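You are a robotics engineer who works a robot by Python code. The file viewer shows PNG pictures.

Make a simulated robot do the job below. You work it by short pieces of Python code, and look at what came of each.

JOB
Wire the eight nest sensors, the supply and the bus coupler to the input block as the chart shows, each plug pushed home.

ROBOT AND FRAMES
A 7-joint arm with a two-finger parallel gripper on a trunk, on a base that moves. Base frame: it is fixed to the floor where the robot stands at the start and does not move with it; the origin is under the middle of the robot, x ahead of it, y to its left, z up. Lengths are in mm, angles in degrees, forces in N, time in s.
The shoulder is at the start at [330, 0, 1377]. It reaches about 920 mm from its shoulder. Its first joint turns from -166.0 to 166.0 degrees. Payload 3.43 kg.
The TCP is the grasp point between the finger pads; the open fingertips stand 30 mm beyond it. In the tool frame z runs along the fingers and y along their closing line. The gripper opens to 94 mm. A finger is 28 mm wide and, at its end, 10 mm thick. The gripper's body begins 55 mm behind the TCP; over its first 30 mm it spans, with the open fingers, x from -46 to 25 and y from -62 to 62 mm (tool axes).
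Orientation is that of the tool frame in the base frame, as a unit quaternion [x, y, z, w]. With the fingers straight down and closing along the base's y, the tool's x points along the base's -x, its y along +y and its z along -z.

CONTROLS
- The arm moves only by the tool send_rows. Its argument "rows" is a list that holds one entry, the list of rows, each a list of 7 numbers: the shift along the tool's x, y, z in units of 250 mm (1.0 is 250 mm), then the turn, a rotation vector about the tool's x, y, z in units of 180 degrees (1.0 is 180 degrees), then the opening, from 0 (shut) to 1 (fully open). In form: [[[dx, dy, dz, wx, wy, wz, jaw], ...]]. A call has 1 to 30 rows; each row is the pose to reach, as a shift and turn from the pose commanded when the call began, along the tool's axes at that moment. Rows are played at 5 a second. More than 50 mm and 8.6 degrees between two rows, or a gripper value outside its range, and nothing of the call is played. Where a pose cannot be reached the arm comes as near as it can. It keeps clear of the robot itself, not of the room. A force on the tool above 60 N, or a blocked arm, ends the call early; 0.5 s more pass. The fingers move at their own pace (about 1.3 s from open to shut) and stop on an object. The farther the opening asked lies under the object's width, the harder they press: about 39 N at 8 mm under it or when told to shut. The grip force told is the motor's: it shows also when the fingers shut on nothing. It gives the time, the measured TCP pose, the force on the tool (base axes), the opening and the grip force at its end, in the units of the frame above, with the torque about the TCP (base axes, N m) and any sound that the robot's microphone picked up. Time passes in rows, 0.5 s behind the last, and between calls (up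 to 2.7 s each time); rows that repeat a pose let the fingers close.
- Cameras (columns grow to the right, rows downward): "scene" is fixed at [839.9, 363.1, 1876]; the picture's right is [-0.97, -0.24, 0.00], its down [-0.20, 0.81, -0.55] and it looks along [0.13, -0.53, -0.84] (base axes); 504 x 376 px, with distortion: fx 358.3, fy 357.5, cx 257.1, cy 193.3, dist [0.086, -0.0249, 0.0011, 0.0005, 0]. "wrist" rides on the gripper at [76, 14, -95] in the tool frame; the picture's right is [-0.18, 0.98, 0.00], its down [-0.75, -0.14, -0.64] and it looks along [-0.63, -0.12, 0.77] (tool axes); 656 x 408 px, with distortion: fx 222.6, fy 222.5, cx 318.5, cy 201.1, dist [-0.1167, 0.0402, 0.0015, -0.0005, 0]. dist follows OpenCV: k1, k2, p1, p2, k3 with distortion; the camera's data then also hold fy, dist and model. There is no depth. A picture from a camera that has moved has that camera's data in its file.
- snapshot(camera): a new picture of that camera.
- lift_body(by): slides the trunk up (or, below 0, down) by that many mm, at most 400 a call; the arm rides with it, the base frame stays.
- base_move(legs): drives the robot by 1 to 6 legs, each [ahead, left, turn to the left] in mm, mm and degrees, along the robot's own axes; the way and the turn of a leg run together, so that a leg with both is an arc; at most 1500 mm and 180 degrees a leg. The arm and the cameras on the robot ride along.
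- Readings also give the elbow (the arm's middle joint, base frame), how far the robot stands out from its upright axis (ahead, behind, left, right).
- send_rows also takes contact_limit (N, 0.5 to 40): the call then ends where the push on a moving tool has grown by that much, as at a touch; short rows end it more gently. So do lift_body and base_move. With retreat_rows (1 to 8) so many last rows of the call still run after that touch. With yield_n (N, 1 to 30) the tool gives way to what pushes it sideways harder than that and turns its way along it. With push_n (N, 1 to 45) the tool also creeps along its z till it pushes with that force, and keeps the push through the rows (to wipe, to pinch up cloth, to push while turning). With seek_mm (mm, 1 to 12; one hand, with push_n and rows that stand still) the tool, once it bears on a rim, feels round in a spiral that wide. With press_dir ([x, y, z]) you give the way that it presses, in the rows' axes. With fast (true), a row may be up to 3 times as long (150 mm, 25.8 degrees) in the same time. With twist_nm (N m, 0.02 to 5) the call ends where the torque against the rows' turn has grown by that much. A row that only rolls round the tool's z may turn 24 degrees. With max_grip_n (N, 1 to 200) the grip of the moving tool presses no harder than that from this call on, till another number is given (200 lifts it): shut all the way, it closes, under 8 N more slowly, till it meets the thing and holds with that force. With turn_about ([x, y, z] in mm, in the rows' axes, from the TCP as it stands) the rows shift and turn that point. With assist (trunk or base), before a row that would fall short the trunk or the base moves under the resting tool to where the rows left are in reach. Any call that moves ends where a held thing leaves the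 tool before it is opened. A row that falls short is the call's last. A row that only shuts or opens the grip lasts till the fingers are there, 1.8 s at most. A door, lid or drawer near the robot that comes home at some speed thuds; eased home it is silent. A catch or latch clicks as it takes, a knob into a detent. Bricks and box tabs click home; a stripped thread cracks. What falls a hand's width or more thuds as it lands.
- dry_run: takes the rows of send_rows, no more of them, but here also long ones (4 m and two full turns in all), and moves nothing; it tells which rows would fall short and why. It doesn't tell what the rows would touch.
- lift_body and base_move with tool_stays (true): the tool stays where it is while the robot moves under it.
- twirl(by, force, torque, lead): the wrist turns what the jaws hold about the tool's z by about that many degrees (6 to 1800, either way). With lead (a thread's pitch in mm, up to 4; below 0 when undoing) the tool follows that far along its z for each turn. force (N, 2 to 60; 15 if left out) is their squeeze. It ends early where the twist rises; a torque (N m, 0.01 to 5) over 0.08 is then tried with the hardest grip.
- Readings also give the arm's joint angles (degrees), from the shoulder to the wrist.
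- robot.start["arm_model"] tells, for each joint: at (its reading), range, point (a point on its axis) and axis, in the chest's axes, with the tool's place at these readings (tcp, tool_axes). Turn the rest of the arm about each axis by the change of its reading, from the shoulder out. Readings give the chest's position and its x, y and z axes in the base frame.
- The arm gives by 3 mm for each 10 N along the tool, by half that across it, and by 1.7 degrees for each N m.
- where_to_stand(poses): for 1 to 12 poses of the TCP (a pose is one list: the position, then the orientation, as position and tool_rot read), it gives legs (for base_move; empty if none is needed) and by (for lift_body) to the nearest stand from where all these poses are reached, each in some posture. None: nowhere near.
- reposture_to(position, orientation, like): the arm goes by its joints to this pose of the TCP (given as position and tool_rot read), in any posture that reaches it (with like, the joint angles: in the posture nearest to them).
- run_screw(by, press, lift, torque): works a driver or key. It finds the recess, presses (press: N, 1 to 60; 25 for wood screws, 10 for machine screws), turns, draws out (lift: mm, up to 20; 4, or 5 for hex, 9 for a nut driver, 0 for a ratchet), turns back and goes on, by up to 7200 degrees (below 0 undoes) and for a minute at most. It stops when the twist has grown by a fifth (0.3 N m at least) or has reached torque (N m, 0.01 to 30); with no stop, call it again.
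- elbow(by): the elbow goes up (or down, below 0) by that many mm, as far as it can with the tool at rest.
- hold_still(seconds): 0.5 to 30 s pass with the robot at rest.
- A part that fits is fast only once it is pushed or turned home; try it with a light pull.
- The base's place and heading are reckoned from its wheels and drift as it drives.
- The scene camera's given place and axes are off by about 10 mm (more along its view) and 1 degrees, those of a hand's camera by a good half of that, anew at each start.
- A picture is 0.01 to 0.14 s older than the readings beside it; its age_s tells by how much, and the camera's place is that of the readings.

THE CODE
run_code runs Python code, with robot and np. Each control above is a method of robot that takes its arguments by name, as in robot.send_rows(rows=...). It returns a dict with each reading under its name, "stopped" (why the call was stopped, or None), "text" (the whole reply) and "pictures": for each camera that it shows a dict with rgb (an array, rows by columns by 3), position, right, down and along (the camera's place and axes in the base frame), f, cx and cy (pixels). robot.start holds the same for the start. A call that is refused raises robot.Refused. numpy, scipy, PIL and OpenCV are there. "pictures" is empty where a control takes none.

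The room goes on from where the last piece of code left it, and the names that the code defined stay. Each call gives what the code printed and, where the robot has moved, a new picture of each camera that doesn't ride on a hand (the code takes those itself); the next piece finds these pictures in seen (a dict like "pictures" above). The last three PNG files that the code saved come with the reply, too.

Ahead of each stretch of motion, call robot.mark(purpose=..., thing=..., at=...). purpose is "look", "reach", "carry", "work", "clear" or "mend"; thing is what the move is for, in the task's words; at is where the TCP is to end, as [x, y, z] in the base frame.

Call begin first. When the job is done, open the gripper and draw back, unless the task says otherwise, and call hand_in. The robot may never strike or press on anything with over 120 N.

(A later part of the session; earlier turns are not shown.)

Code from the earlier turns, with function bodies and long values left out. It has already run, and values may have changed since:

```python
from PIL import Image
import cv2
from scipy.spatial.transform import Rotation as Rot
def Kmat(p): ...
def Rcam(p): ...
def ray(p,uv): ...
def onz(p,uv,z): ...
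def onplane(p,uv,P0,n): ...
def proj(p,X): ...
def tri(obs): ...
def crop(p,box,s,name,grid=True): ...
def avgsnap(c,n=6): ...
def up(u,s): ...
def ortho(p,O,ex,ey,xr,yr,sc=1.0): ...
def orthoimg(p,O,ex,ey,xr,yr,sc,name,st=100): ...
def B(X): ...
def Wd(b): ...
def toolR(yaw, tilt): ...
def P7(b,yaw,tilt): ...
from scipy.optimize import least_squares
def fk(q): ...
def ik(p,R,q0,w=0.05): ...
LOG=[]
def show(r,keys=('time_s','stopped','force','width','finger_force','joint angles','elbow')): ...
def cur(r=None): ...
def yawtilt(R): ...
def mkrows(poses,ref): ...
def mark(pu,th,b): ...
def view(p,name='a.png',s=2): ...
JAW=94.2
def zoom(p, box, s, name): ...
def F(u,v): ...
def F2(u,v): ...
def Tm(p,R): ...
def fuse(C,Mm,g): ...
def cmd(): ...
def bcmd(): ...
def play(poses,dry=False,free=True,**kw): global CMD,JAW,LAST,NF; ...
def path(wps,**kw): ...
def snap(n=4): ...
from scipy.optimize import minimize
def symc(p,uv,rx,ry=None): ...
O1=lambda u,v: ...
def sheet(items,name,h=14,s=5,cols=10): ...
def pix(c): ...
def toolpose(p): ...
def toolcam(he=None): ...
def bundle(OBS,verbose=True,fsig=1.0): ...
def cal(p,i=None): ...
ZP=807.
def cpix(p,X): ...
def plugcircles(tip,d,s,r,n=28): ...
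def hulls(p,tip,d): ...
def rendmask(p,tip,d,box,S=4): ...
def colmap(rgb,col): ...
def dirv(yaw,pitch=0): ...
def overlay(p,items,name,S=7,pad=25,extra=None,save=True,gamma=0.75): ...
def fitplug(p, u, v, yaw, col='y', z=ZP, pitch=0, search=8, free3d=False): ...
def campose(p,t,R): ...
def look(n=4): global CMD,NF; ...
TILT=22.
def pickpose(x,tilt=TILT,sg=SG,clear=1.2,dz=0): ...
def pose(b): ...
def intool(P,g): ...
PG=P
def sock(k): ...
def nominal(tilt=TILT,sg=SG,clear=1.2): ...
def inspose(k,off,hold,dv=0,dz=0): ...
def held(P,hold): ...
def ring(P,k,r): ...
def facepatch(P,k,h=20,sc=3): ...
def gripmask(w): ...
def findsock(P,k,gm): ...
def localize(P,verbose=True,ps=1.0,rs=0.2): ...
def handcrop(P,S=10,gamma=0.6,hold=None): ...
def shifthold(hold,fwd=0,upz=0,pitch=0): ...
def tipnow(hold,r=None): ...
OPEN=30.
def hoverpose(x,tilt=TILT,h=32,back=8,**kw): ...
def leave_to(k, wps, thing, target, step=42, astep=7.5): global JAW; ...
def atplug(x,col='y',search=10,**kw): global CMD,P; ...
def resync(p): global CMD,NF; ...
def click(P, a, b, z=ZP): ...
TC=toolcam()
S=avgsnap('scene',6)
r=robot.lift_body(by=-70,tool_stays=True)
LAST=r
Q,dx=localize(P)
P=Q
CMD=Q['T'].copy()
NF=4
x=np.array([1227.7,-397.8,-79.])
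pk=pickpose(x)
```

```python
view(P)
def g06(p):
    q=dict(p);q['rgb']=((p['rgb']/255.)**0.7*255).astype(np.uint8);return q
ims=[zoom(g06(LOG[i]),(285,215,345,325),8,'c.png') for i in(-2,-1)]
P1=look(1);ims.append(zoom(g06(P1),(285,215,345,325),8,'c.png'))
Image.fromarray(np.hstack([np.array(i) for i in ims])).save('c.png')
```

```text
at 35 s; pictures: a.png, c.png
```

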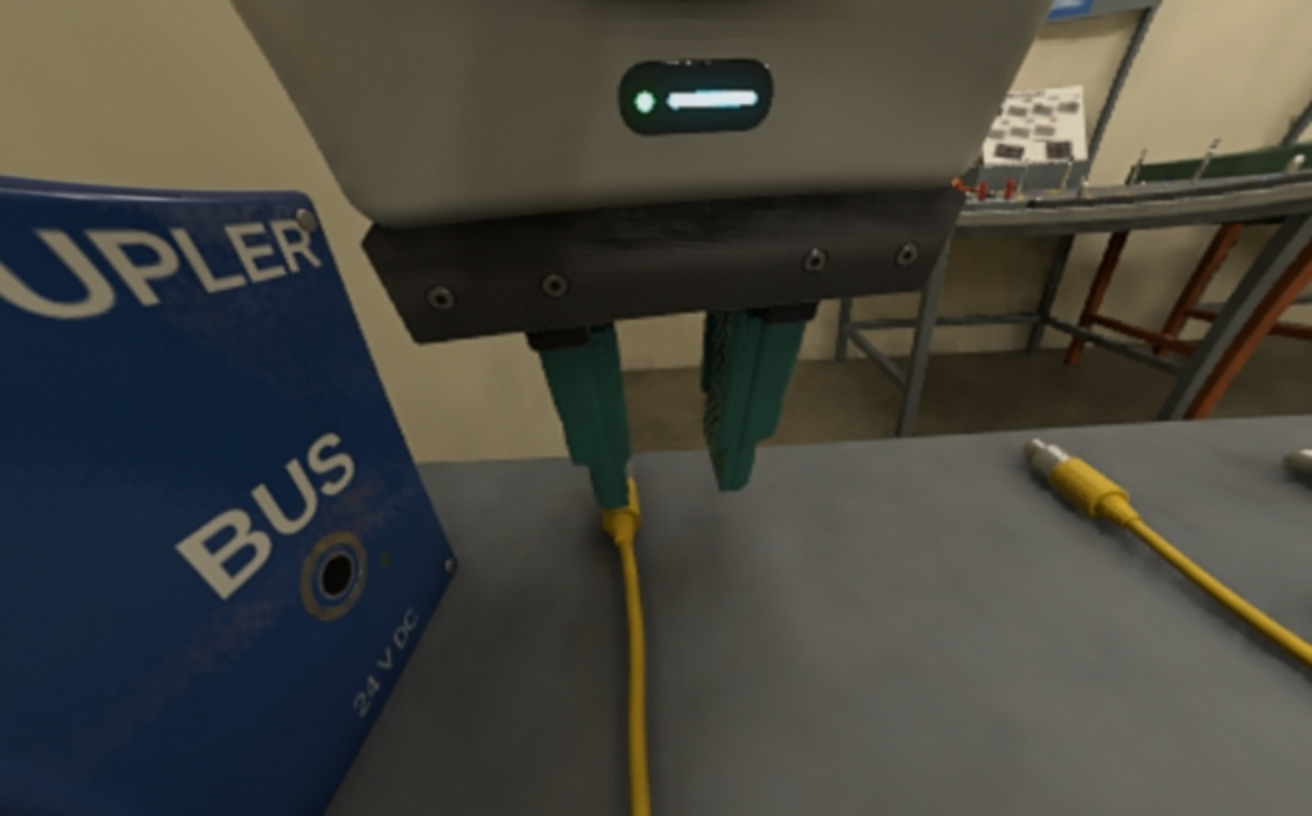

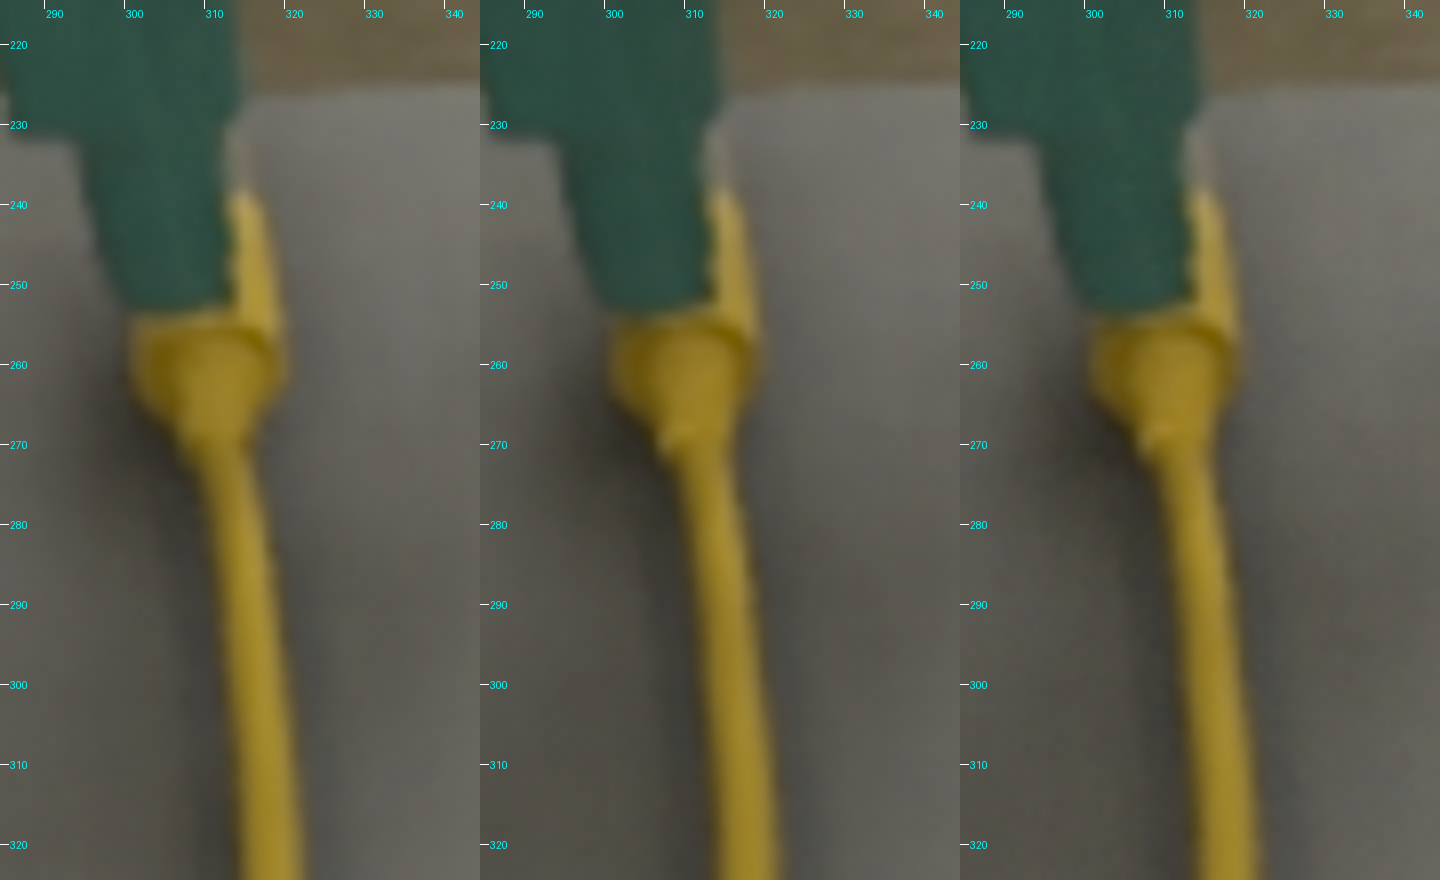

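```python
def fitplug(p,u,v,yaw,col='y',z=ZP,pitch=0,search=8,free3d=False,verbose=True):
    cm=colmap(p['rgb'],col);vis=(1-gripmask(p['w'])).astype(np.float32)
    def geo(x):
        d=dirv(x[2],x[4] if free3d else pitch);return Wd([x[0],x[1],x[3] if free3d else z])+33.5*d,d
    x=np.array([u,v,yaw]+([z,pitch] if free3d else []),float)
    def setup(x,pad):
        al=np.vstack([h for h,c in hulls(p,*geo(x))]);x0,y0=np.maximum(np.floor(al.min(0)-pad),0).astype(int);x1,y1=np.minimum(np.ceil(al.max(0)+pad),[656,408]).astype(int);return (x0,y0,x1,y1)
    sl=lambda a,b:a[b[1]:b[3],b[0]:b[2]]
    if search:
        box=setup(x,int(search*2.5)+6);I=sl(cm,box);vv=sl(vis,box);best=None
        for du in np.arange(-search,search+1,2.):
            for dv in np.arange(-search,search+1,2.):
                xx=x.copy();xx[:2]+=[du,dv];m=rendmask(p,*geo(xx),box,1);e=((m-I)**2*vv).sum()
                if best is None or e<best[0]: best=(e,xx)
        x=best[1]
    for it in range(2):
        box=setup(x,8);I=sl(cm,box);xi=x.copy()
        m=rendmask(p,*geo(x),box);w=cv2.dilate((m>.3).astype(np.uint8),np.ones((9,9),np.uint8)).astype(np.float32)*sl(vis,box)
        f=lambda x:((rendmask(p,*geo(x),box)-I)**2*w).sum()+(np.maximum(np.abs(x[:2]-xi[:2])-4,0)**2).sum()*10
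        st=[1,1,3,1,3][:len(x)]
        s=minimize(f,x,method='Nelder-Mead',options=dict(initial_simplex=np.vstack([x,x+np.diag(st)]),xatol=.03,fatol=.01));x=s.x
    global FITRES;FITRES=s.fun/max(w.sum(),1)
    if verbose: print('plug',x,'res',round(FITRES,4))
    return x,geo(x)
x,g=fitplug(P,1227,-402,-79,search=4);overlay(P,[g],'c.png',pad=25,S=6)
pk=pickpose(x)
play(path([np.r_[pk+[-3,1,21,0,0],OPEN],np.r_[pk+[0,0,10,0,0],OPEN]],step=8),contact_limit=8)
x=atplug(x,search=4)
```

```text
plug [1224.3 -399.8  -79. ] res 0.0543
 meas-cmd [-0.4 -0.2 -0.3] [-0.13, -0.23, 0.01]
bench [1222.5 -392.8  844. ] {'time_s': 36.6, 'stopped': None, 'force': [0.0, -0.4, -0.5], 'width': 29.4, 'finger_force': 0.1, 'joint angles': [50.6, 58.3, -60.1, 26.2, 30.4, -61.1, 60.5], 'elbow': [862.6, -445.2, 1128.1]}
   ["joints allow a turn about the tool's z of: [110.0, -250.0]"]
CBUS(2.4,0.7|0.10)
 pose fix [-0.96, -1.59, 0.14, 0.01, -0.01, -0.01] rms px 0.04
plug [1225.9 -401.8  -79. ] res 0.036
at 37 s; pictures: scene, c.png, a.png, b.png
```

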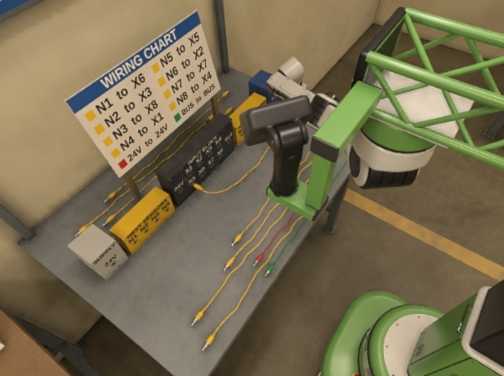

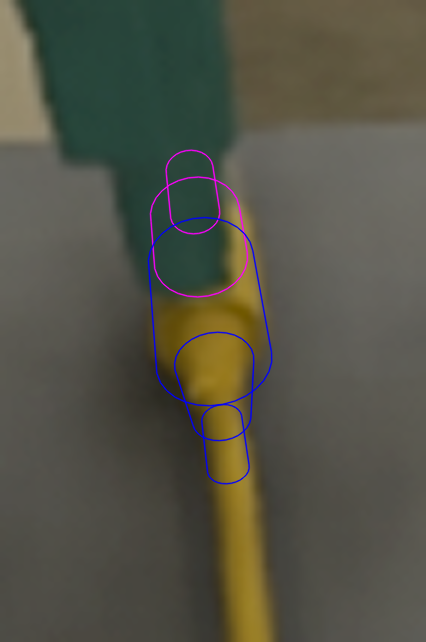

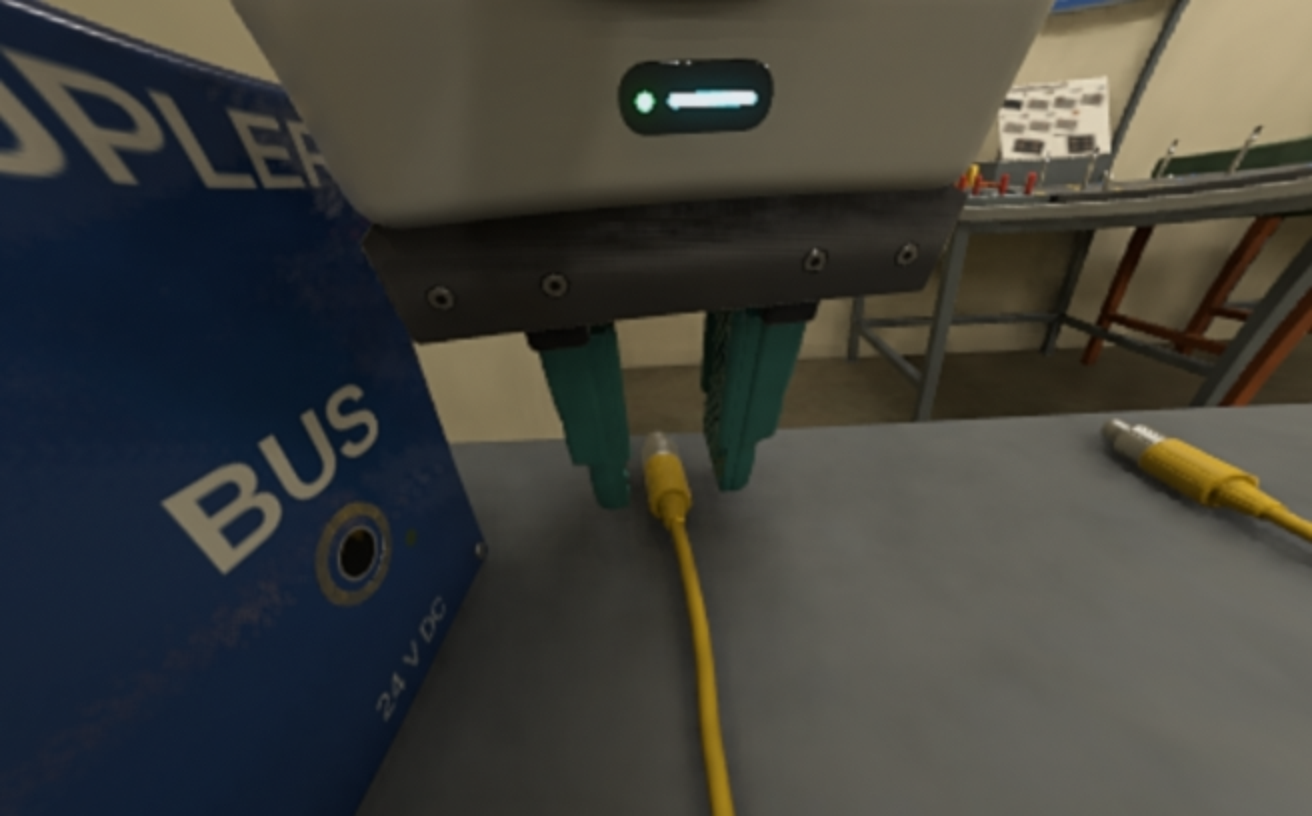

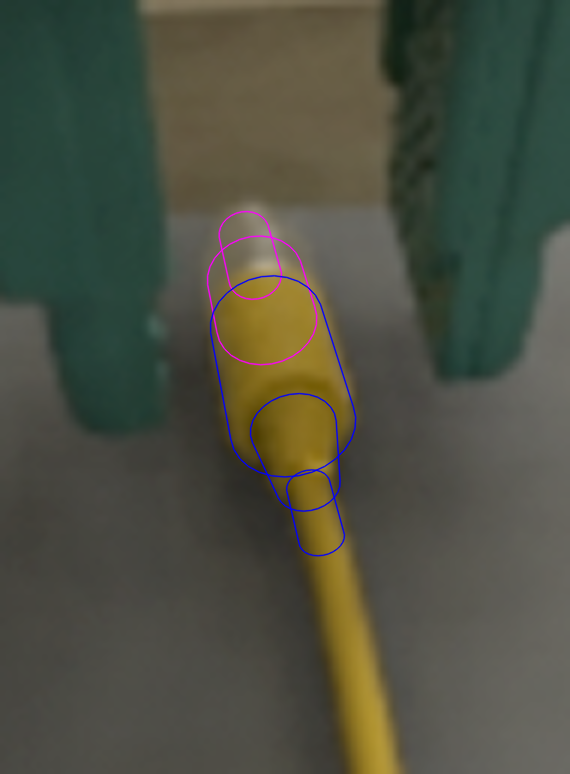

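```python
for y0 in(-85,-82,-76): fitplug(P,1225.9,-401.8,y0,search=0)
x,g=fitplug(P,1225.9,-401.8,-82,search=0);overlay(P,[g],'b.png',pad=20,S=8)
```

```text
plug [1225.9 -401.8  -79. ] res 0.0357
plug [1225.9 -401.8  -79. ] res 0.0358
plug [1225.8 -401.7  -79.1] res 0.0361
plug [1225.9 -401.8  -79. ] res 0.0358
at 37 s; pictures: b.png
```

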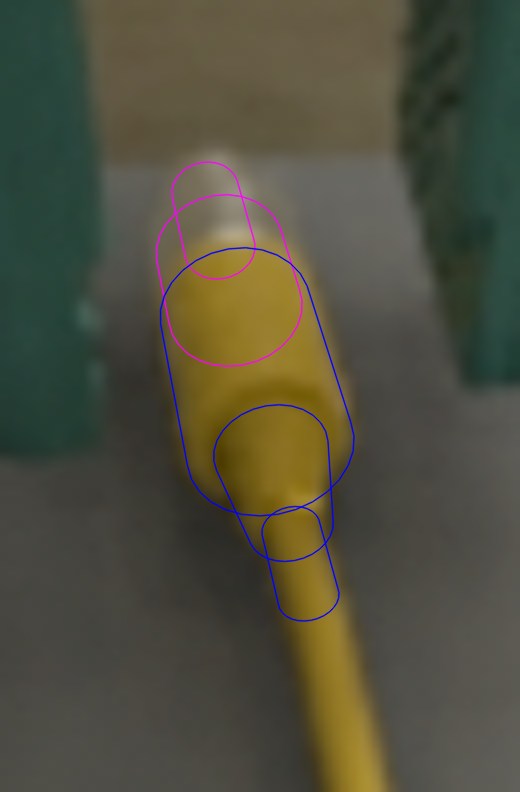

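```python
def grab(x,thing,tilt=TILT,via=None,limit=None,**kw):
    global PG
    pk=pickpose(x,tilt,**kw);mark('reach',thing,pk)
    wps=[np.r_[pk+[0,0,12,0,0],JAW]] if bcmd()[2]-pk[2]>20 else []
    ps=path((via or [])+wps+[np.r_[pk,JAW]],step=14,ease=False)
    ps+=[pose(np.r_[pk,0])]
    r=play(ps,**({'contact_limit':limit} if limit else {}))
    PG=look(2);return (not r['stopped']) and 12<r['width']<16.5
def carry(k,wps,thing,hold,step=38,off=14,lift=24):
    global P,Q,CMD,NF
    pre=inspose(k,off,hold);mark('carry',thing+' to '+k,pre);c=bcmd()
    first=[np.r_[c[:3]+[0,0,lift],c[3:]]] if lift else []
    ps=path(first+wps+[np.r_[pre+[-22,0,3,0,0],0],np.r_[pre,0]],step=step)
    r=play(ps)
    P=look();Q,dx=localize(P,ps=2,rs=0.25);view(P)
    if len(P['socks'])>=2: CMD=Q['T'].copy();NF=8
    Image.fromarray(np.hstack([handcrop(PG,hold=hold),handcrop(P,hold=hold)])).save('b.png')
    print('tip-socket',B(held(Q,hold)[0])-sock(k))
def fwd(x,a): return np.array([x[0]+a*np.cos(np.radians(x[2])),x[1]+a*np.sin(np.radians(x[2])),x[2]])
HOLD=nominal()
if grab(fwd(x,1.0),'first yellow lead, right plug',limit=8):
    carry('N5',[[1195,-335,880,-68,22,0],[1175,-170,885,-20,22,0]],'first yellow lead',HOLD)
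```

```text
meas-cmd [-0.6  5.8  0. ] [0.8, 0.39, 0.42]
bench [1224.1 -389.9  834.3] {'time_s': 38.4, 'stopped': "stopped in row 1: the force on the tool changed by as much as was asked; the commanded pose now lies on the row's line, as far along as the tool got", 'force': [-1.0, 0.2, 1.0], 'width': 29.3, 'finger_force': 0.0, 'joint angles': [53.1, 64.2, -93.6, 27.2, 59.0, -55.6, 67.0], 'elbow': [855.6, -461.0, 1143.1]}
   ["joints allow a turn about the tool's z of: [110.0, -240.0]", "stopped in row 1: the force on the tool changed by as much as was asked; the commanded pose now lies on the row's line, as far along as the tool got"]
at 38 s; pictures: scene
```

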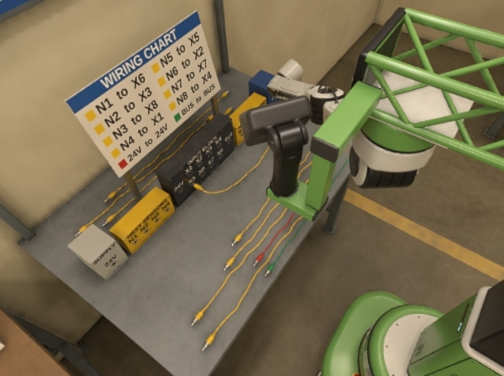

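```python
print(r['text'] if False else LAST['text'])
P=look();Q,dx=localize(P,ps=2);P=Q;view(P)
x,g=fitplug(P,*x,search=4);overlay(P,[g],'b.png',pad=35,S=7);print(B(P['T'][:3,3]),yawtilt(P['T'][:3,:3]),pickpose(fwd(x,1)))
```

```text
time_s: 38.4
position: [993.2, -814.9, 834.3]
tool_rot: [0.754, 0.63, -0.142, 0.116]
force: [-1.0, 0.2, 1.0]
ft_torque: [-0.01, -0.02, -0.02]
width: 29.3
finger_force: 0.0
joint angles: [53.1, 64.2, -93.6, 27.2, 59.0, -55.6, 67.0]
elbow: [855.6, -461.0, 1143.1]
joints allow a turn about the tool's z of: [110.0, -240.0]
trunk travel left (down, up): [-504.0, 106.0]
robot x, y, heading: [415.6, -32.9, -21.0]
stands out: [869.0, 450.0, 294.0, 554.0]
chest position: [727.9, -149.4, 1307.2]
chest axes: [[0.9341, -0.3571, -0.0001], [0.3571, 0.9341, 0.0001], [0.0001, -0.0002, 1.0]]
stopped in row 1: the force on the tool changed by as much as was asked; the commanded pose now lies on the row's line, as far along as the tool got
CBUS(2.7,0.6|0.12)
 pose fix [-1.17, -1.68, 0.26, 0.01, -0.0, -0.01] rms px 0.01
plug [1224.6 -402.7  -78.8] res 0.0422
[1222.4 -391.7  833.9] (np.float64(-78.60673649031071), np.float64(21.138287263262825)) [1223.4 -396.6  834.3  -78.8   22. ]
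at 38 s; pictures: a.png, b.png
```

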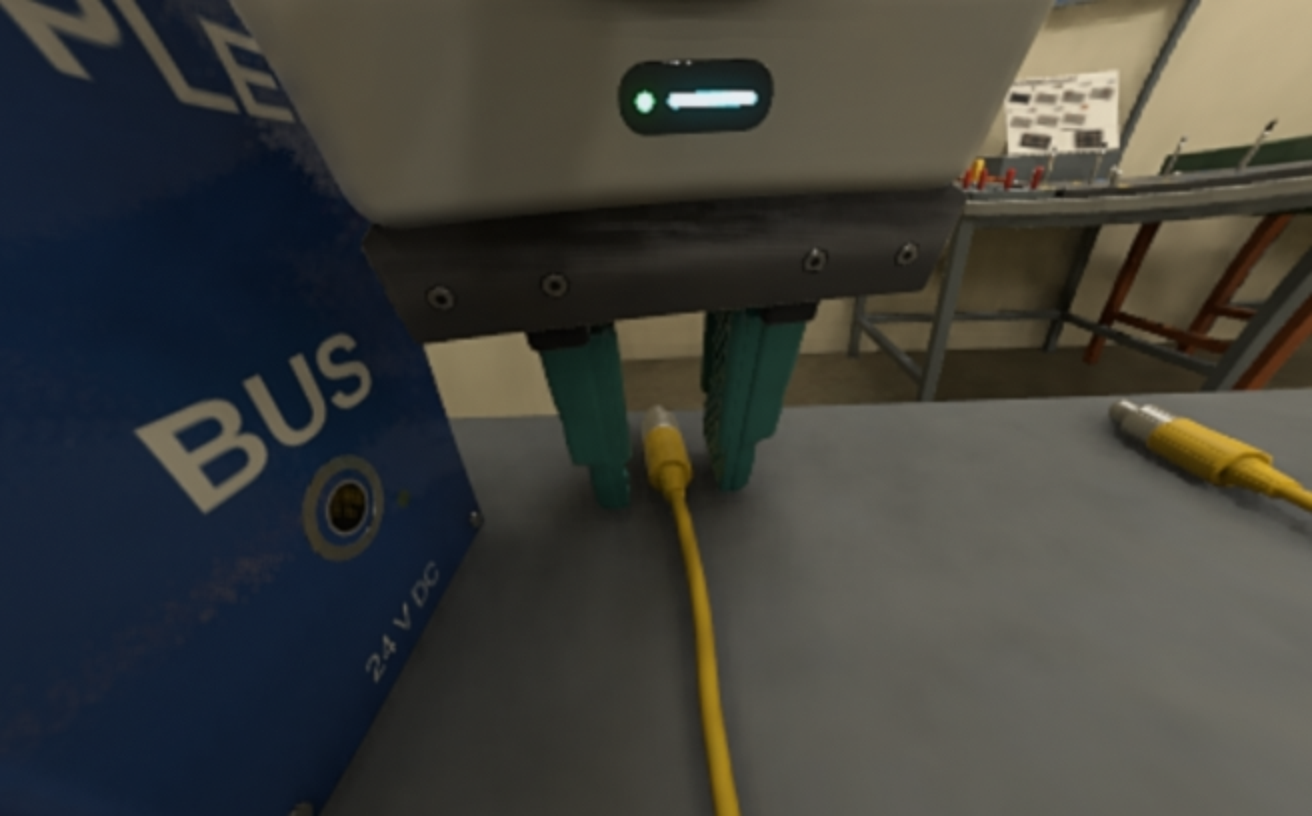

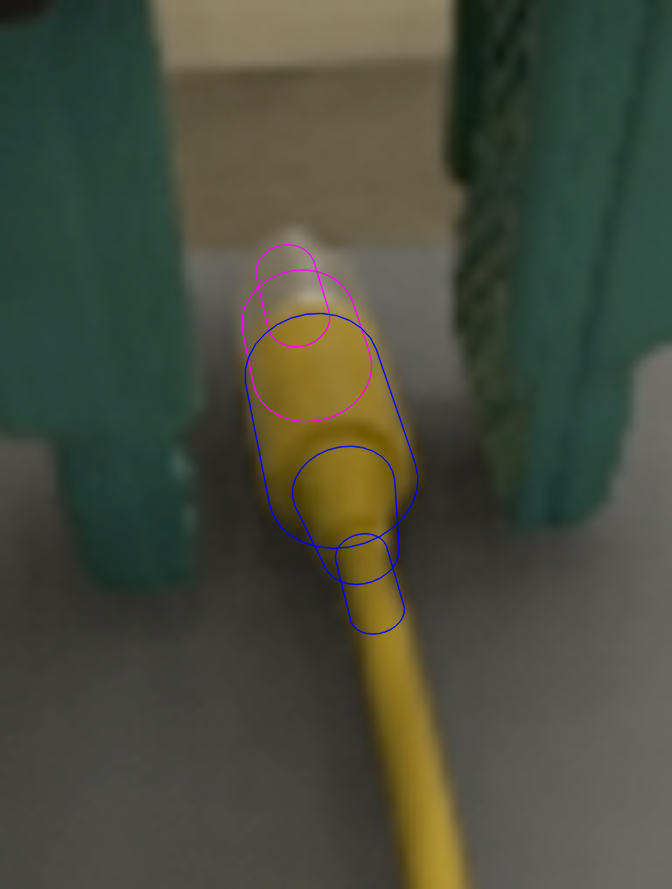

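```python
CMD=P['T'].copy();NF=4
xx=fwd(x,1.6);pk=pickpose(xx,28,clear=1.6)
ps=path([np.r_[pk+[0,2,2,0,-2],OPEN],np.r_[pk,OPEN]],astep=4,ease=False)
r=play(ps,dry=True)
if 'every row' in r['text']:
    mark('mend','first yellow lead, right plug',pk)
    r=play(ps,contact_limit=10)
    P=look();Q,dx=localize(P,ps=2);P=Q;CMD=P['T'].copy()
    x,g=fitplug(P,*x,search=0);HOLD=nominal(28,clear=1.6);overlay(P,[held(P,HOLD)],'b.png',pad=35,S=7);print(B(P['T'][:3,3]),yawtilt(P['T'][:3,:3]),pickpose(fwd(x,1.5),28,clear=1.6))
```

```text
2 every row is in reach
 meas-cmd [ 0.4  4.4 -1.6] [-0.3, -0.02, -0.0]
bench [1223.4 -390.   833.1] {'time_s': 39.4, 'stopped': None, 'force': [-0.6, -0.1, 0.3], 'width': 29.3, 'finger_force': 0.1, 'joint angles': [59.7, 61.0, -93.0, 39.5, 42.2, -56.9, 78.5], 'elbow': [814.6, -458.8, 1125.7]}
   ["joints allow a turn about the tool's z of: [100.0, -260.0]"]
CBUS(0.4,0.7|0.12)
 pose fix [-0.35, -0.08, -0.51, -0.0, 0.0, 0.0] rms px 0.0
plug [1224.9 -401.5  -79.2] res 0.0465
[1222.6 -393.2  833.5] (np.float64(-78.75703576147109), np.float64(28.078360187299186)) [1223.3 -393.1  834.7  -79.2   28. ]
at 39 s; pictures: scene, b.png
```

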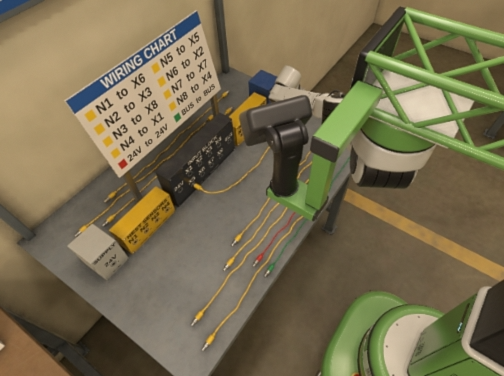

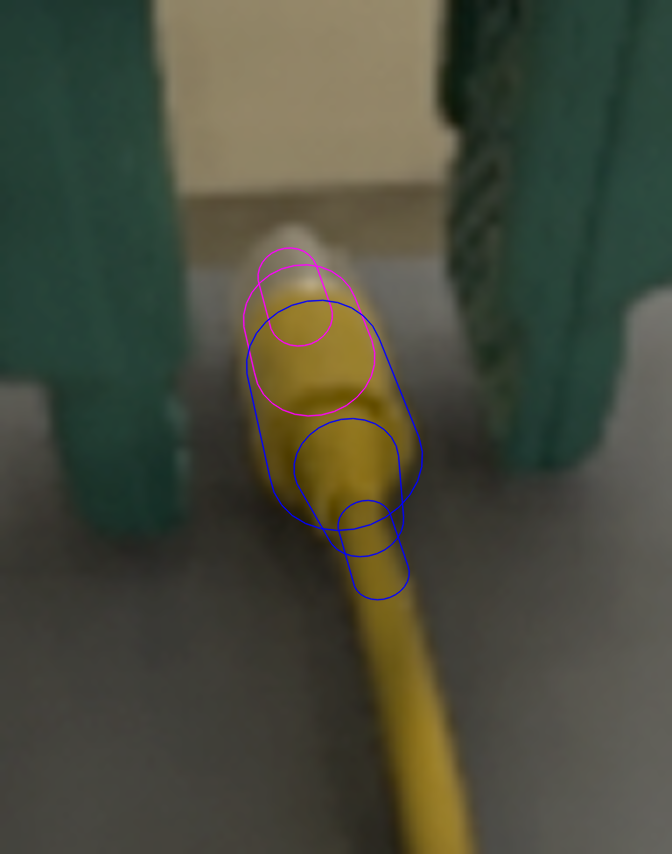

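```python
c=bcmd();c[5]=0;mark('reach','first yellow lead, right plug',c)
r=play([(cmd()[0],cmd()[1],0)]);PG=look(3)
HOLD=shifthold(nominal(28,clear=1.6),0,1.2)
if 12<r['width']<16.5:
    carry('N5',[[1195,-335,880,-68,28,0],[1175,-170,885,-20,28,0]],'first yellow lead',HOLD)
```

```text
meas-cmd [ 1.5  3.1 -0.1] [-0.22, -0.01, -0.02]
bench [1224.1 -390.1  833.4] {'time_s': 40.2, 'stopped': None, 'force': [-1.0, 1.0, -0.4], 'width': 13.4, 'finger_force': 38.5, 'joint angles': [59.7, 61.1, -93.0, 39.4, 42.2, -56.9, 78.5], 'elbow': [814.6, -458.8, 1125.7]}
   ['mean force: [-0.14, -0.1, 0.43]', "joints allow a turn about the tool's z of: [100.0, -260.0]"]
 meas-cmd [ 1.  -0.4 -0.3] [0.08, 0.23, 0.08]
bench [1227.1 -104.   871.2] {'time_s': 43.5, 'stopped': None, 'force': [-0.2, 0.4, 0.2], 'width': 13.4, 'finger_force': 39.0, 'joint angles': [83.9, 60.3, -110.1, 103.5, 40.4, -56.2, 34.6], 'elbow': [679.8, -465.4, 1118.4]}
   ["joints allow a turn about the tool's z of: [180.0, -260.0]"]
X3(0.9,0.1|0.12) X4(1.3,0.1|0.06) X6(-0.2,0.6|0.05) X7(0.3,0.6|0.08) X8(0.8,0.5|0.05) IBUS(1.4,0.2|0.06) N7(1.9,0.1|0.02) N8(1.9,-0.0|0.03) CBUS(1.7,0.1|0.08)
 pose fix [-0.57, -1.82, 0.3, 0.01, 0.31, 0.18] rms px 0.11
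tip-socket [-14.7  -1.8  -0. ]
at 44 s; pictures: scene, a.png, b.png
```

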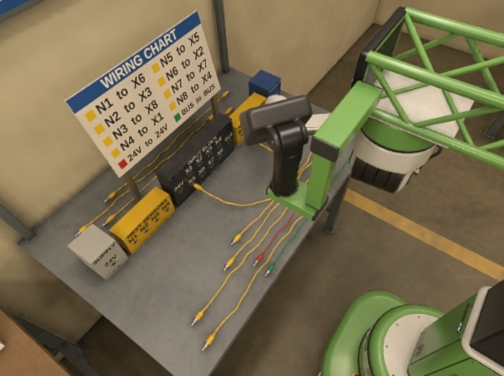

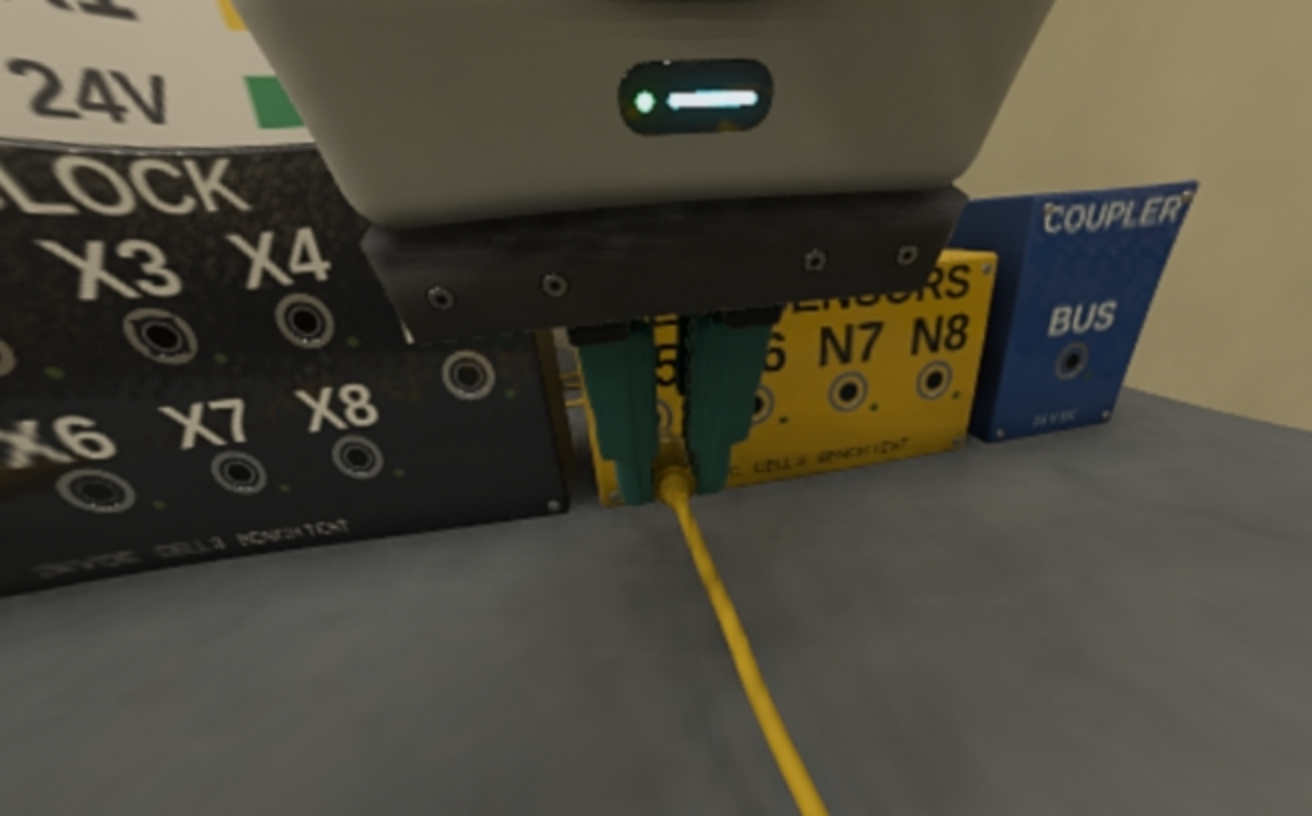

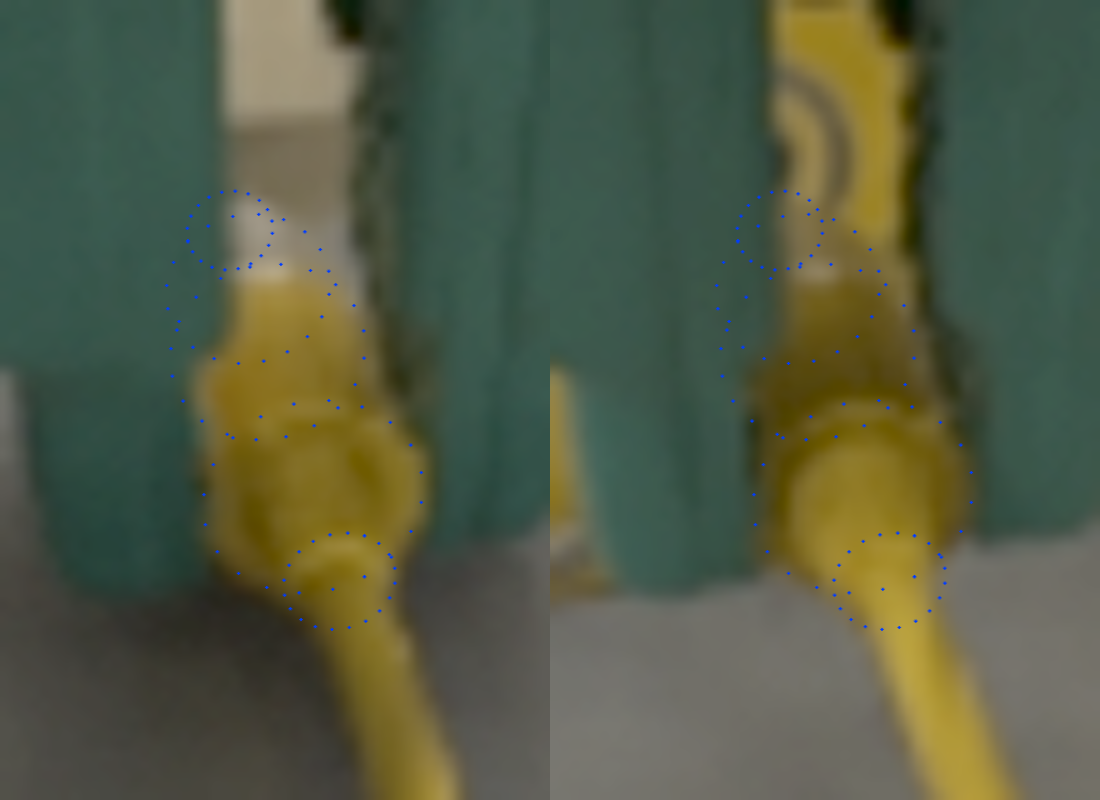

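```python
def insert(k,hold,thing,limit=28,end=-17.5):
    global CMD,NF,P,Q
    mark('work',thing+' into '+k,inspose(k,-12,hold))
    ps=[pose(np.r_[inspose(k,o,hold),0]) for o in (9.5,5,1,-3,-7,-10,-13,-15.5,end)]
    r=play(ps,free=False,contact_limit=limit);snapd='snap' in r['text'];f=B(r['force'])
    C_=CMD.copy();P=look(2);CMD=C_;Q,dx=localize(P,ps=4,rs=.4,verbose=False);dep=B(held(Q,hold)[0])-sock(k)
    print('pushed: snap',snapd,'force',f,'tip',dep,len(P['socks']))
    if r['stopped']: CMD=Q['T'].copy()
    if not snapd or f[0]>-9:
        view(P);Image.fromarray(handcrop(P,hold=hold)).save('b.png');return False
    return pulltest(k,hold,dep)
def pulltest(k,hold,dep):
    global CMD,P,Q
    b=inspose(k,-dep[0]+3.4,hold);b[1:3]+=0.7*np.clip(dep[1:],-1.5,1.5)
    r=play([pose(np.r_[b,0])],free=False);f=B(r['force'])
    C_=CMD.copy();P=look(2);CMD=C_;Q,dx=localize(P,ps=4,rs=.4,verbose=False);dep2=B(held(Q,hold)[0])-sock(k)
    print('pulled: force',f,'tip',dep2)
    ok=f[0]>1.5 and dep[0]-dep2[0]<1.2
    if not ok: view(P);Image.fromarray(handcrop(P,hold=hold)).save('b.png')
    return ok
HOLD=shifthold(nominal(28,clear=1.6),0,0.8)
ok=insert('N5',HOLD,'first yellow lead');print(ok)
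```

```text
meas-cmd [-4.3  2.   0. ] [-0.24, 0.28, -0.12]
bench [1253.3 -101.5  871.9] {'time_s': 46.1, 'stopped': None, 'force': [-19.0, 6.8, 3.1], 'width': 13.4, 'finger_force': 38.6, 'joint angles': [78.9, 60.9, -108.0, 99.1, 41.9, -55.5, 35.0], 'elbow': [706.4, -468.1, 1118.6]}
   ["joints allow a turn about the tool's z of: [180.0, -260.0]", 'heard: snap']
pushed: snap True force [-20.2  -0.7   3.1] tip [11.8  0.3  0.4] 6
 meas-cmd [ 4.4  2.  -0.7] [-0.29, -0.47, -0.29]
bench [1252.9 -101.3  871.4] {'time_s': 46.7, 'stopped': None, 'force': [3.9, -5.8, -3.7], 'width': 13.4, 'finger_force': 38.8, 'joint angles': [79.8, 60.3, -108.2, 99.7, 40.6, -55.1, 35.3], 'elbow': [702.0, -465.6, 1115.9]}
   ["joints allow a turn about the tool's z of: [180.0, -260.0]"]
pulled: force [ 5.8 -3.9 -3.7] tip [11.6  0.3  0.4]
True
at 47 s; pictures: scene
```

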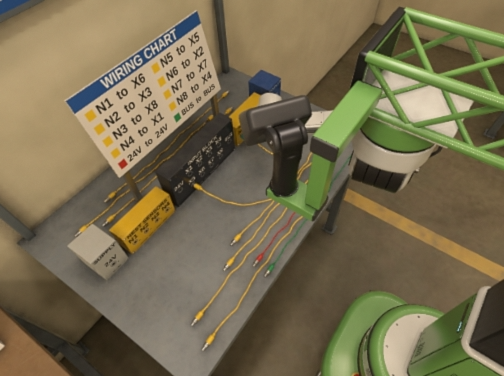

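```python
x=[1038.3,250.3,90];hv=hoverpose(x)
leave_to('N5',[[1150,40,925,25,24,OPEN],np.r_[hv+[5,-50,22,-10,0],OPEN],np.r_[hv,OPEN]],'second yellow lead, left plug',pickpose(x))
x=atplug(x)
S=avgsnap('scene',4);crop(S,(90,100,390,360),4,'c.png',grid=False)
```

```text
meas-cmd [ 3.2  1.3 -0.2] [-0.29, -0.47, -0.29]
bench [1251.6 -102.   871.9] {'time_s': 48.1, 'stopped': None, 'force': [-0.5, 0.2, -0.5], 'width': 30.5, 'finger_force': 0.3, 'joint angles': [79.8, 60.3, -108.2, 99.7, 40.6, -55.2, 35.2], 'elbow': [704.1, -468.6, 1113.4]}
   ['mean force: [0.93, -0.72, -1.07]', "joints allow a turn about the tool's z of: [180.0, -260.0]"]
 meas-cmd [ 2.3  3.4 -1.7] [-0.01, -0.44, 0.03]
bench [1040.6  238.4  864.6] {'time_s': 51.7, 'stopped': None, 'force': [0.7, -0.4, 0.5], 'width': 30.5, 'finger_force': 0.1, 'joint angles': [60.6, 68.7, -131.3, 132.4, 47.3, -56.0, -5.1], 'elbow': [804.1, -475.5, 1153.2]}
   ["joints allow a turn about the tool's z of: [220.0, -190.0]"]
N4(-1.8,-0.0|0.03)
 pose fix [-0.42, 0.64, 0.12, 0.01, -0.01, 0.13] rms px 0.06
plug [1040.1  249.3   88.1] res 0.027
at 52 s; pictures: scene, a.png, b.png, c.png
```

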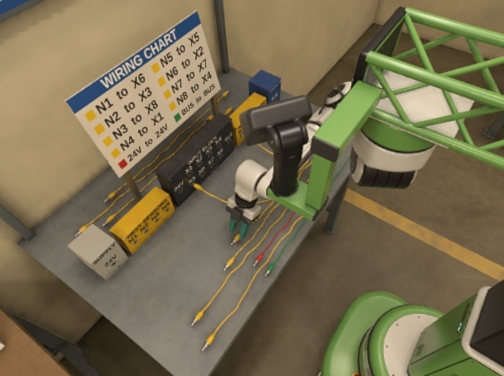

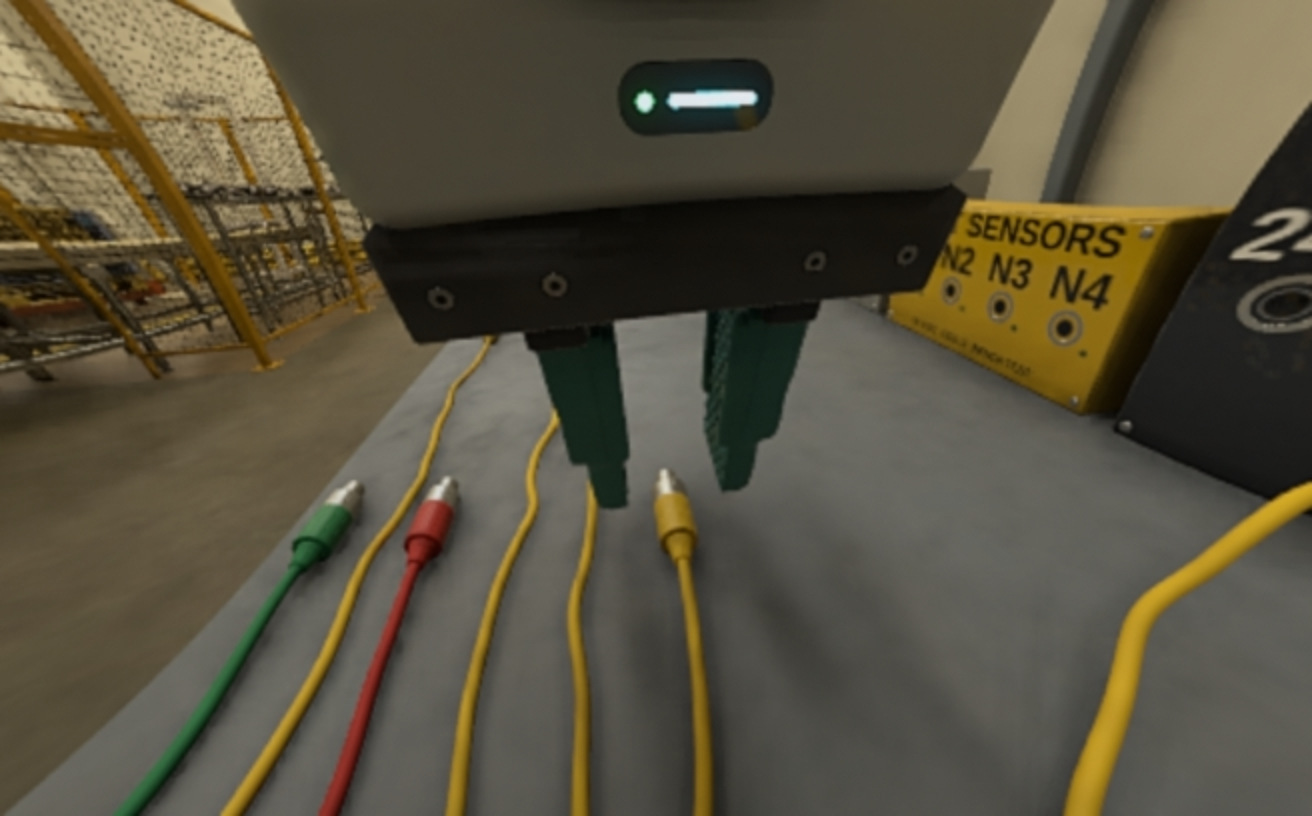

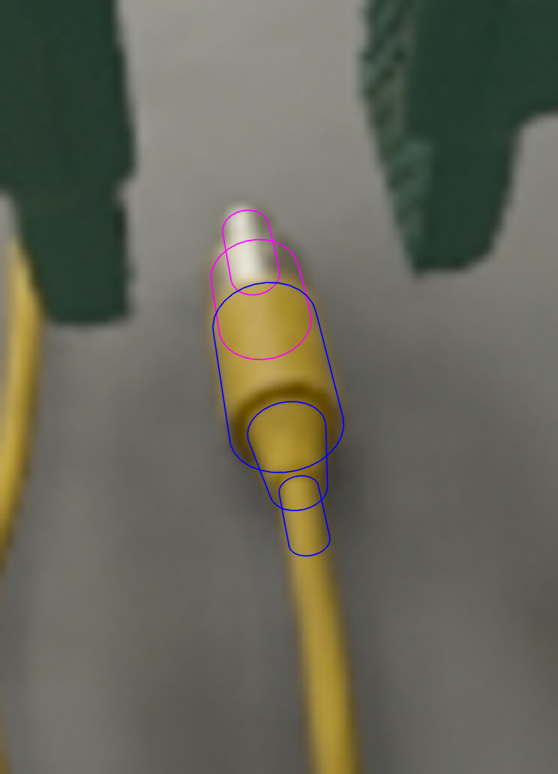

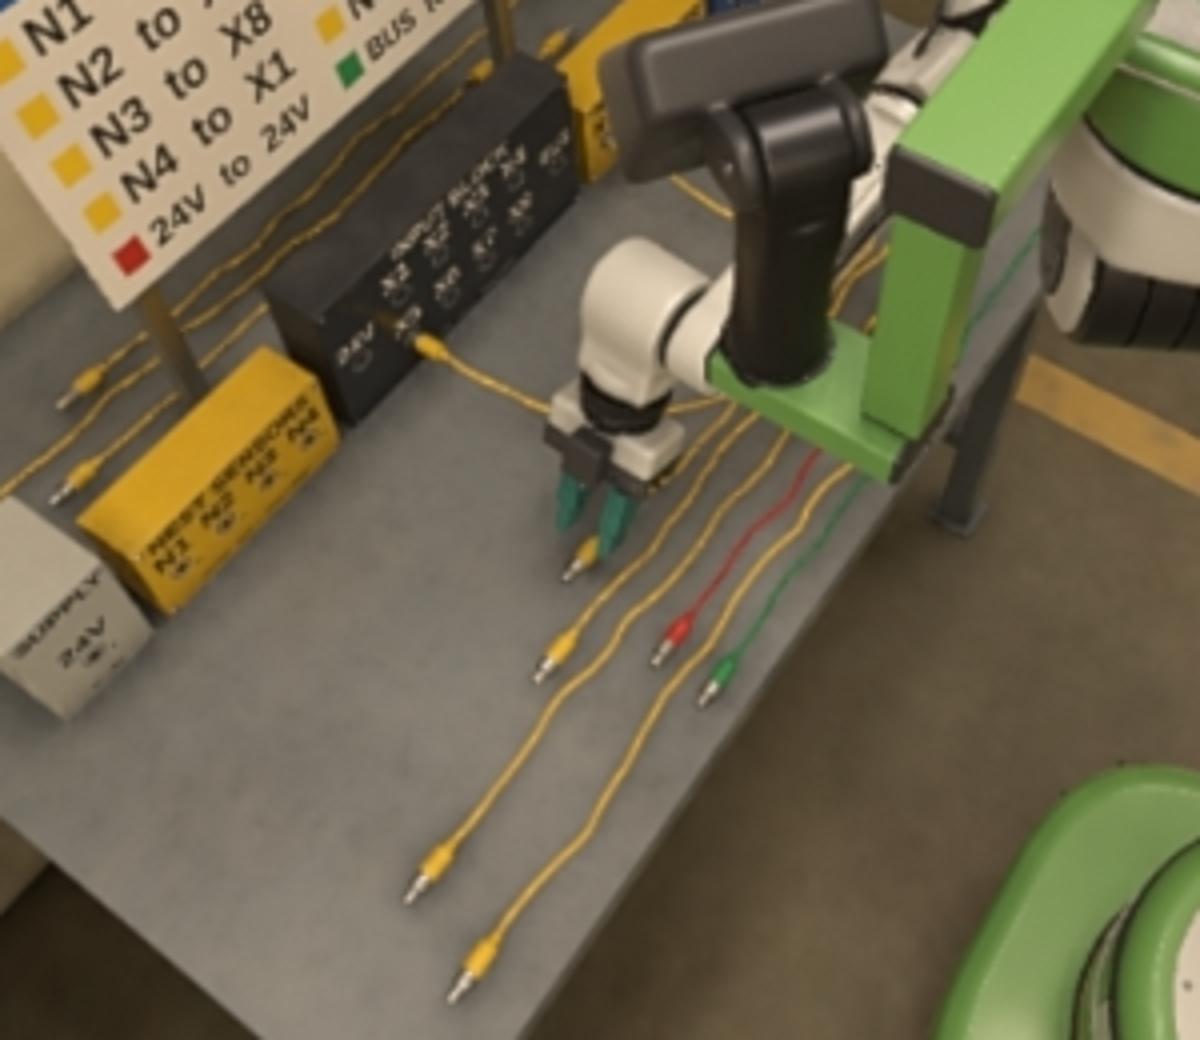

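```python
for i,p in enumerate(LOG):
    if len(p.get('socks',[]))>=4:
        t,R=toolpose(p);X=Wd(np.array([sock(o[0]) for o in p['socks']]));uv=np.array([o[3] for o in p['socks']])
        mk=lambda x:campose(p,t+Wd(x[:3]),Rot.from_rotvec(np.radians(Wd(x[3:]))).as_matrix()@R)
        s=least_squares(lambda x:np.r_[((cpix(mk(x),X)-uv)/0.35).ravel(),x[:3]/3,x[3:]/.3],np.zeros(6));print(i,B(t),np.round(s.x,2).tolist())
def atplug(x,col='y',search=10,**kw):
    global P,CMD,NF
    P=look();t,R=toolpose(P);C=fuse(CMD,Tm(t,R),0.7);P=campose(P,C[:3,3],C[:3,:3])
    P,dx=localize(P,ps=0.8);CMD=P['T'].copy();NF=6
    x,g=fitplug(P,*x,col=col,search=search,**kw);view(P);overlay(P,[g],'b.png',pad=35,S=6);return x
x=atplug(x,search=0)
def grab(x,thing,tilt=TILT,via=None,limit=None,op=26,**kw):
    global PG
    pk=pickpose(x,tilt,**kw);mark('reach',thing,pk)
    wps=[np.r_[pk+[0,0,13,0,0],op]] if bcmd()[2]-pk[2]>20 else []
    ps=path((via or [])+wps+[np.r_[pk+[0,0,2.5,0,0],op]],step=12,ease=False)
    ps=[(a,b,op) for a,b,c in ps]+[pose(np.r_[pk,op]),pose(np.r_[pk,0])]
    r=play(ps,**({'contact_limit':limit} if limit else {}))
    PG=look(2);return (not r['stopped']) and 12<r['width']<16.5
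HOLD=shifthold(nominal(clear=1.5),0,0.3)
if grab(fwd(x,0.7),'second yellow lead, left plug',clear=1.5):
    carry('N3',[[1120,345,880,45,22,0]],'second yellow lead',HOLD)
```

```text
6 [1227.2  182.2  872.7] [0.28, -1.07, 0.92, -0.06, 0.03, 0.07]
7 [1251.2  183.4  872.3] [-0.87, -1.19, 0.11, 0.01, -0.0, 0.05]
8 [1254.3  183.6  871.6] [-0.2, -1.06, 0.63, 0.02, -0.01, 0.11]
9 [1253.5  184.2  872.1] [0.16, -1.89, -0.18, 0.02, 0.01, 0.13]
10 [1253.8  183.8  871.2] [-0.22, -1.46, 0.61, -0.02, 0.03, 0.1]
20 [1226.5 -103.9  871.2] [-0.86, -1.58, 0.59, -0.06, 0.22, 0.15]
21 [1252.8 -101.2  872.2] [-0.74, -1.93, 0.38, -0.0, 0.15, 0.12]
22 [1252.2 -101.3  871.6] [-0.6, -1.6, 0.53, -0.03, 0.21, 0.15]
N4(-5.4,2.5|0.03) I24(-4.9,2.4|0.06)
 pose fix [-0.54, 2.69, -1.13, 0.0, 0.26, 0.45] rms px 0.11
plug [1040.1  248.5   88.7] res 0.0264
 meas-cmd [ 0.2  3.7 -0.7] [0.07, -0.38, -0.74]
bench [1040.2  245.7  833.9] {'time_s': 53.4, 'stopped': None, 'force': [0.1, 0.5, 0.9], 'width': 13.6, 'finger_force': 39.0, 'joint angles': [60.4, 64.6, -133.5, 128.1, 43.5, -55.0, -4.1], 'elbow': [802.7, -464.9, 1126.6]}
   ["joints allow a turn about the tool's z of: [220.0, -190.0]"]
 meas-cmd [ 2.5  1.7 -0.1] [0.05, -0.06, -0.41]
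bench [1230.2  362.1  872.2] {'time_s': 57.1, 'stopped': None, 'force': [0.4, 2.1, -0.4], 'width': 13.5, 'finger_force': 38.5, 'joint angles': [22.6, 42.1, -89.6, 97.5, 21.3, -89.0, 72.3], 'elbow': [932.3, -293.6, 1034.2]}
   ["joints allow a turn about the tool's z of: [120.0, -300.0]"]
S24(3.2,-2.3|0.03) N1(1.9,-2.0|0.04) N2(1.4,-1.7|0.03) X1(0.5,-0.2|0.15) X2(0.5,-0.0|0.07) X6(0.3,-0.1|0.13)
 pose fix [1.37, -0.98, 0.59, 0.18, -0.04, -0.21] rms px 0.05
tip-socket [-12.1  -0.8   0.6]
at 57 s; pictures: scene, a.png, b.png
```

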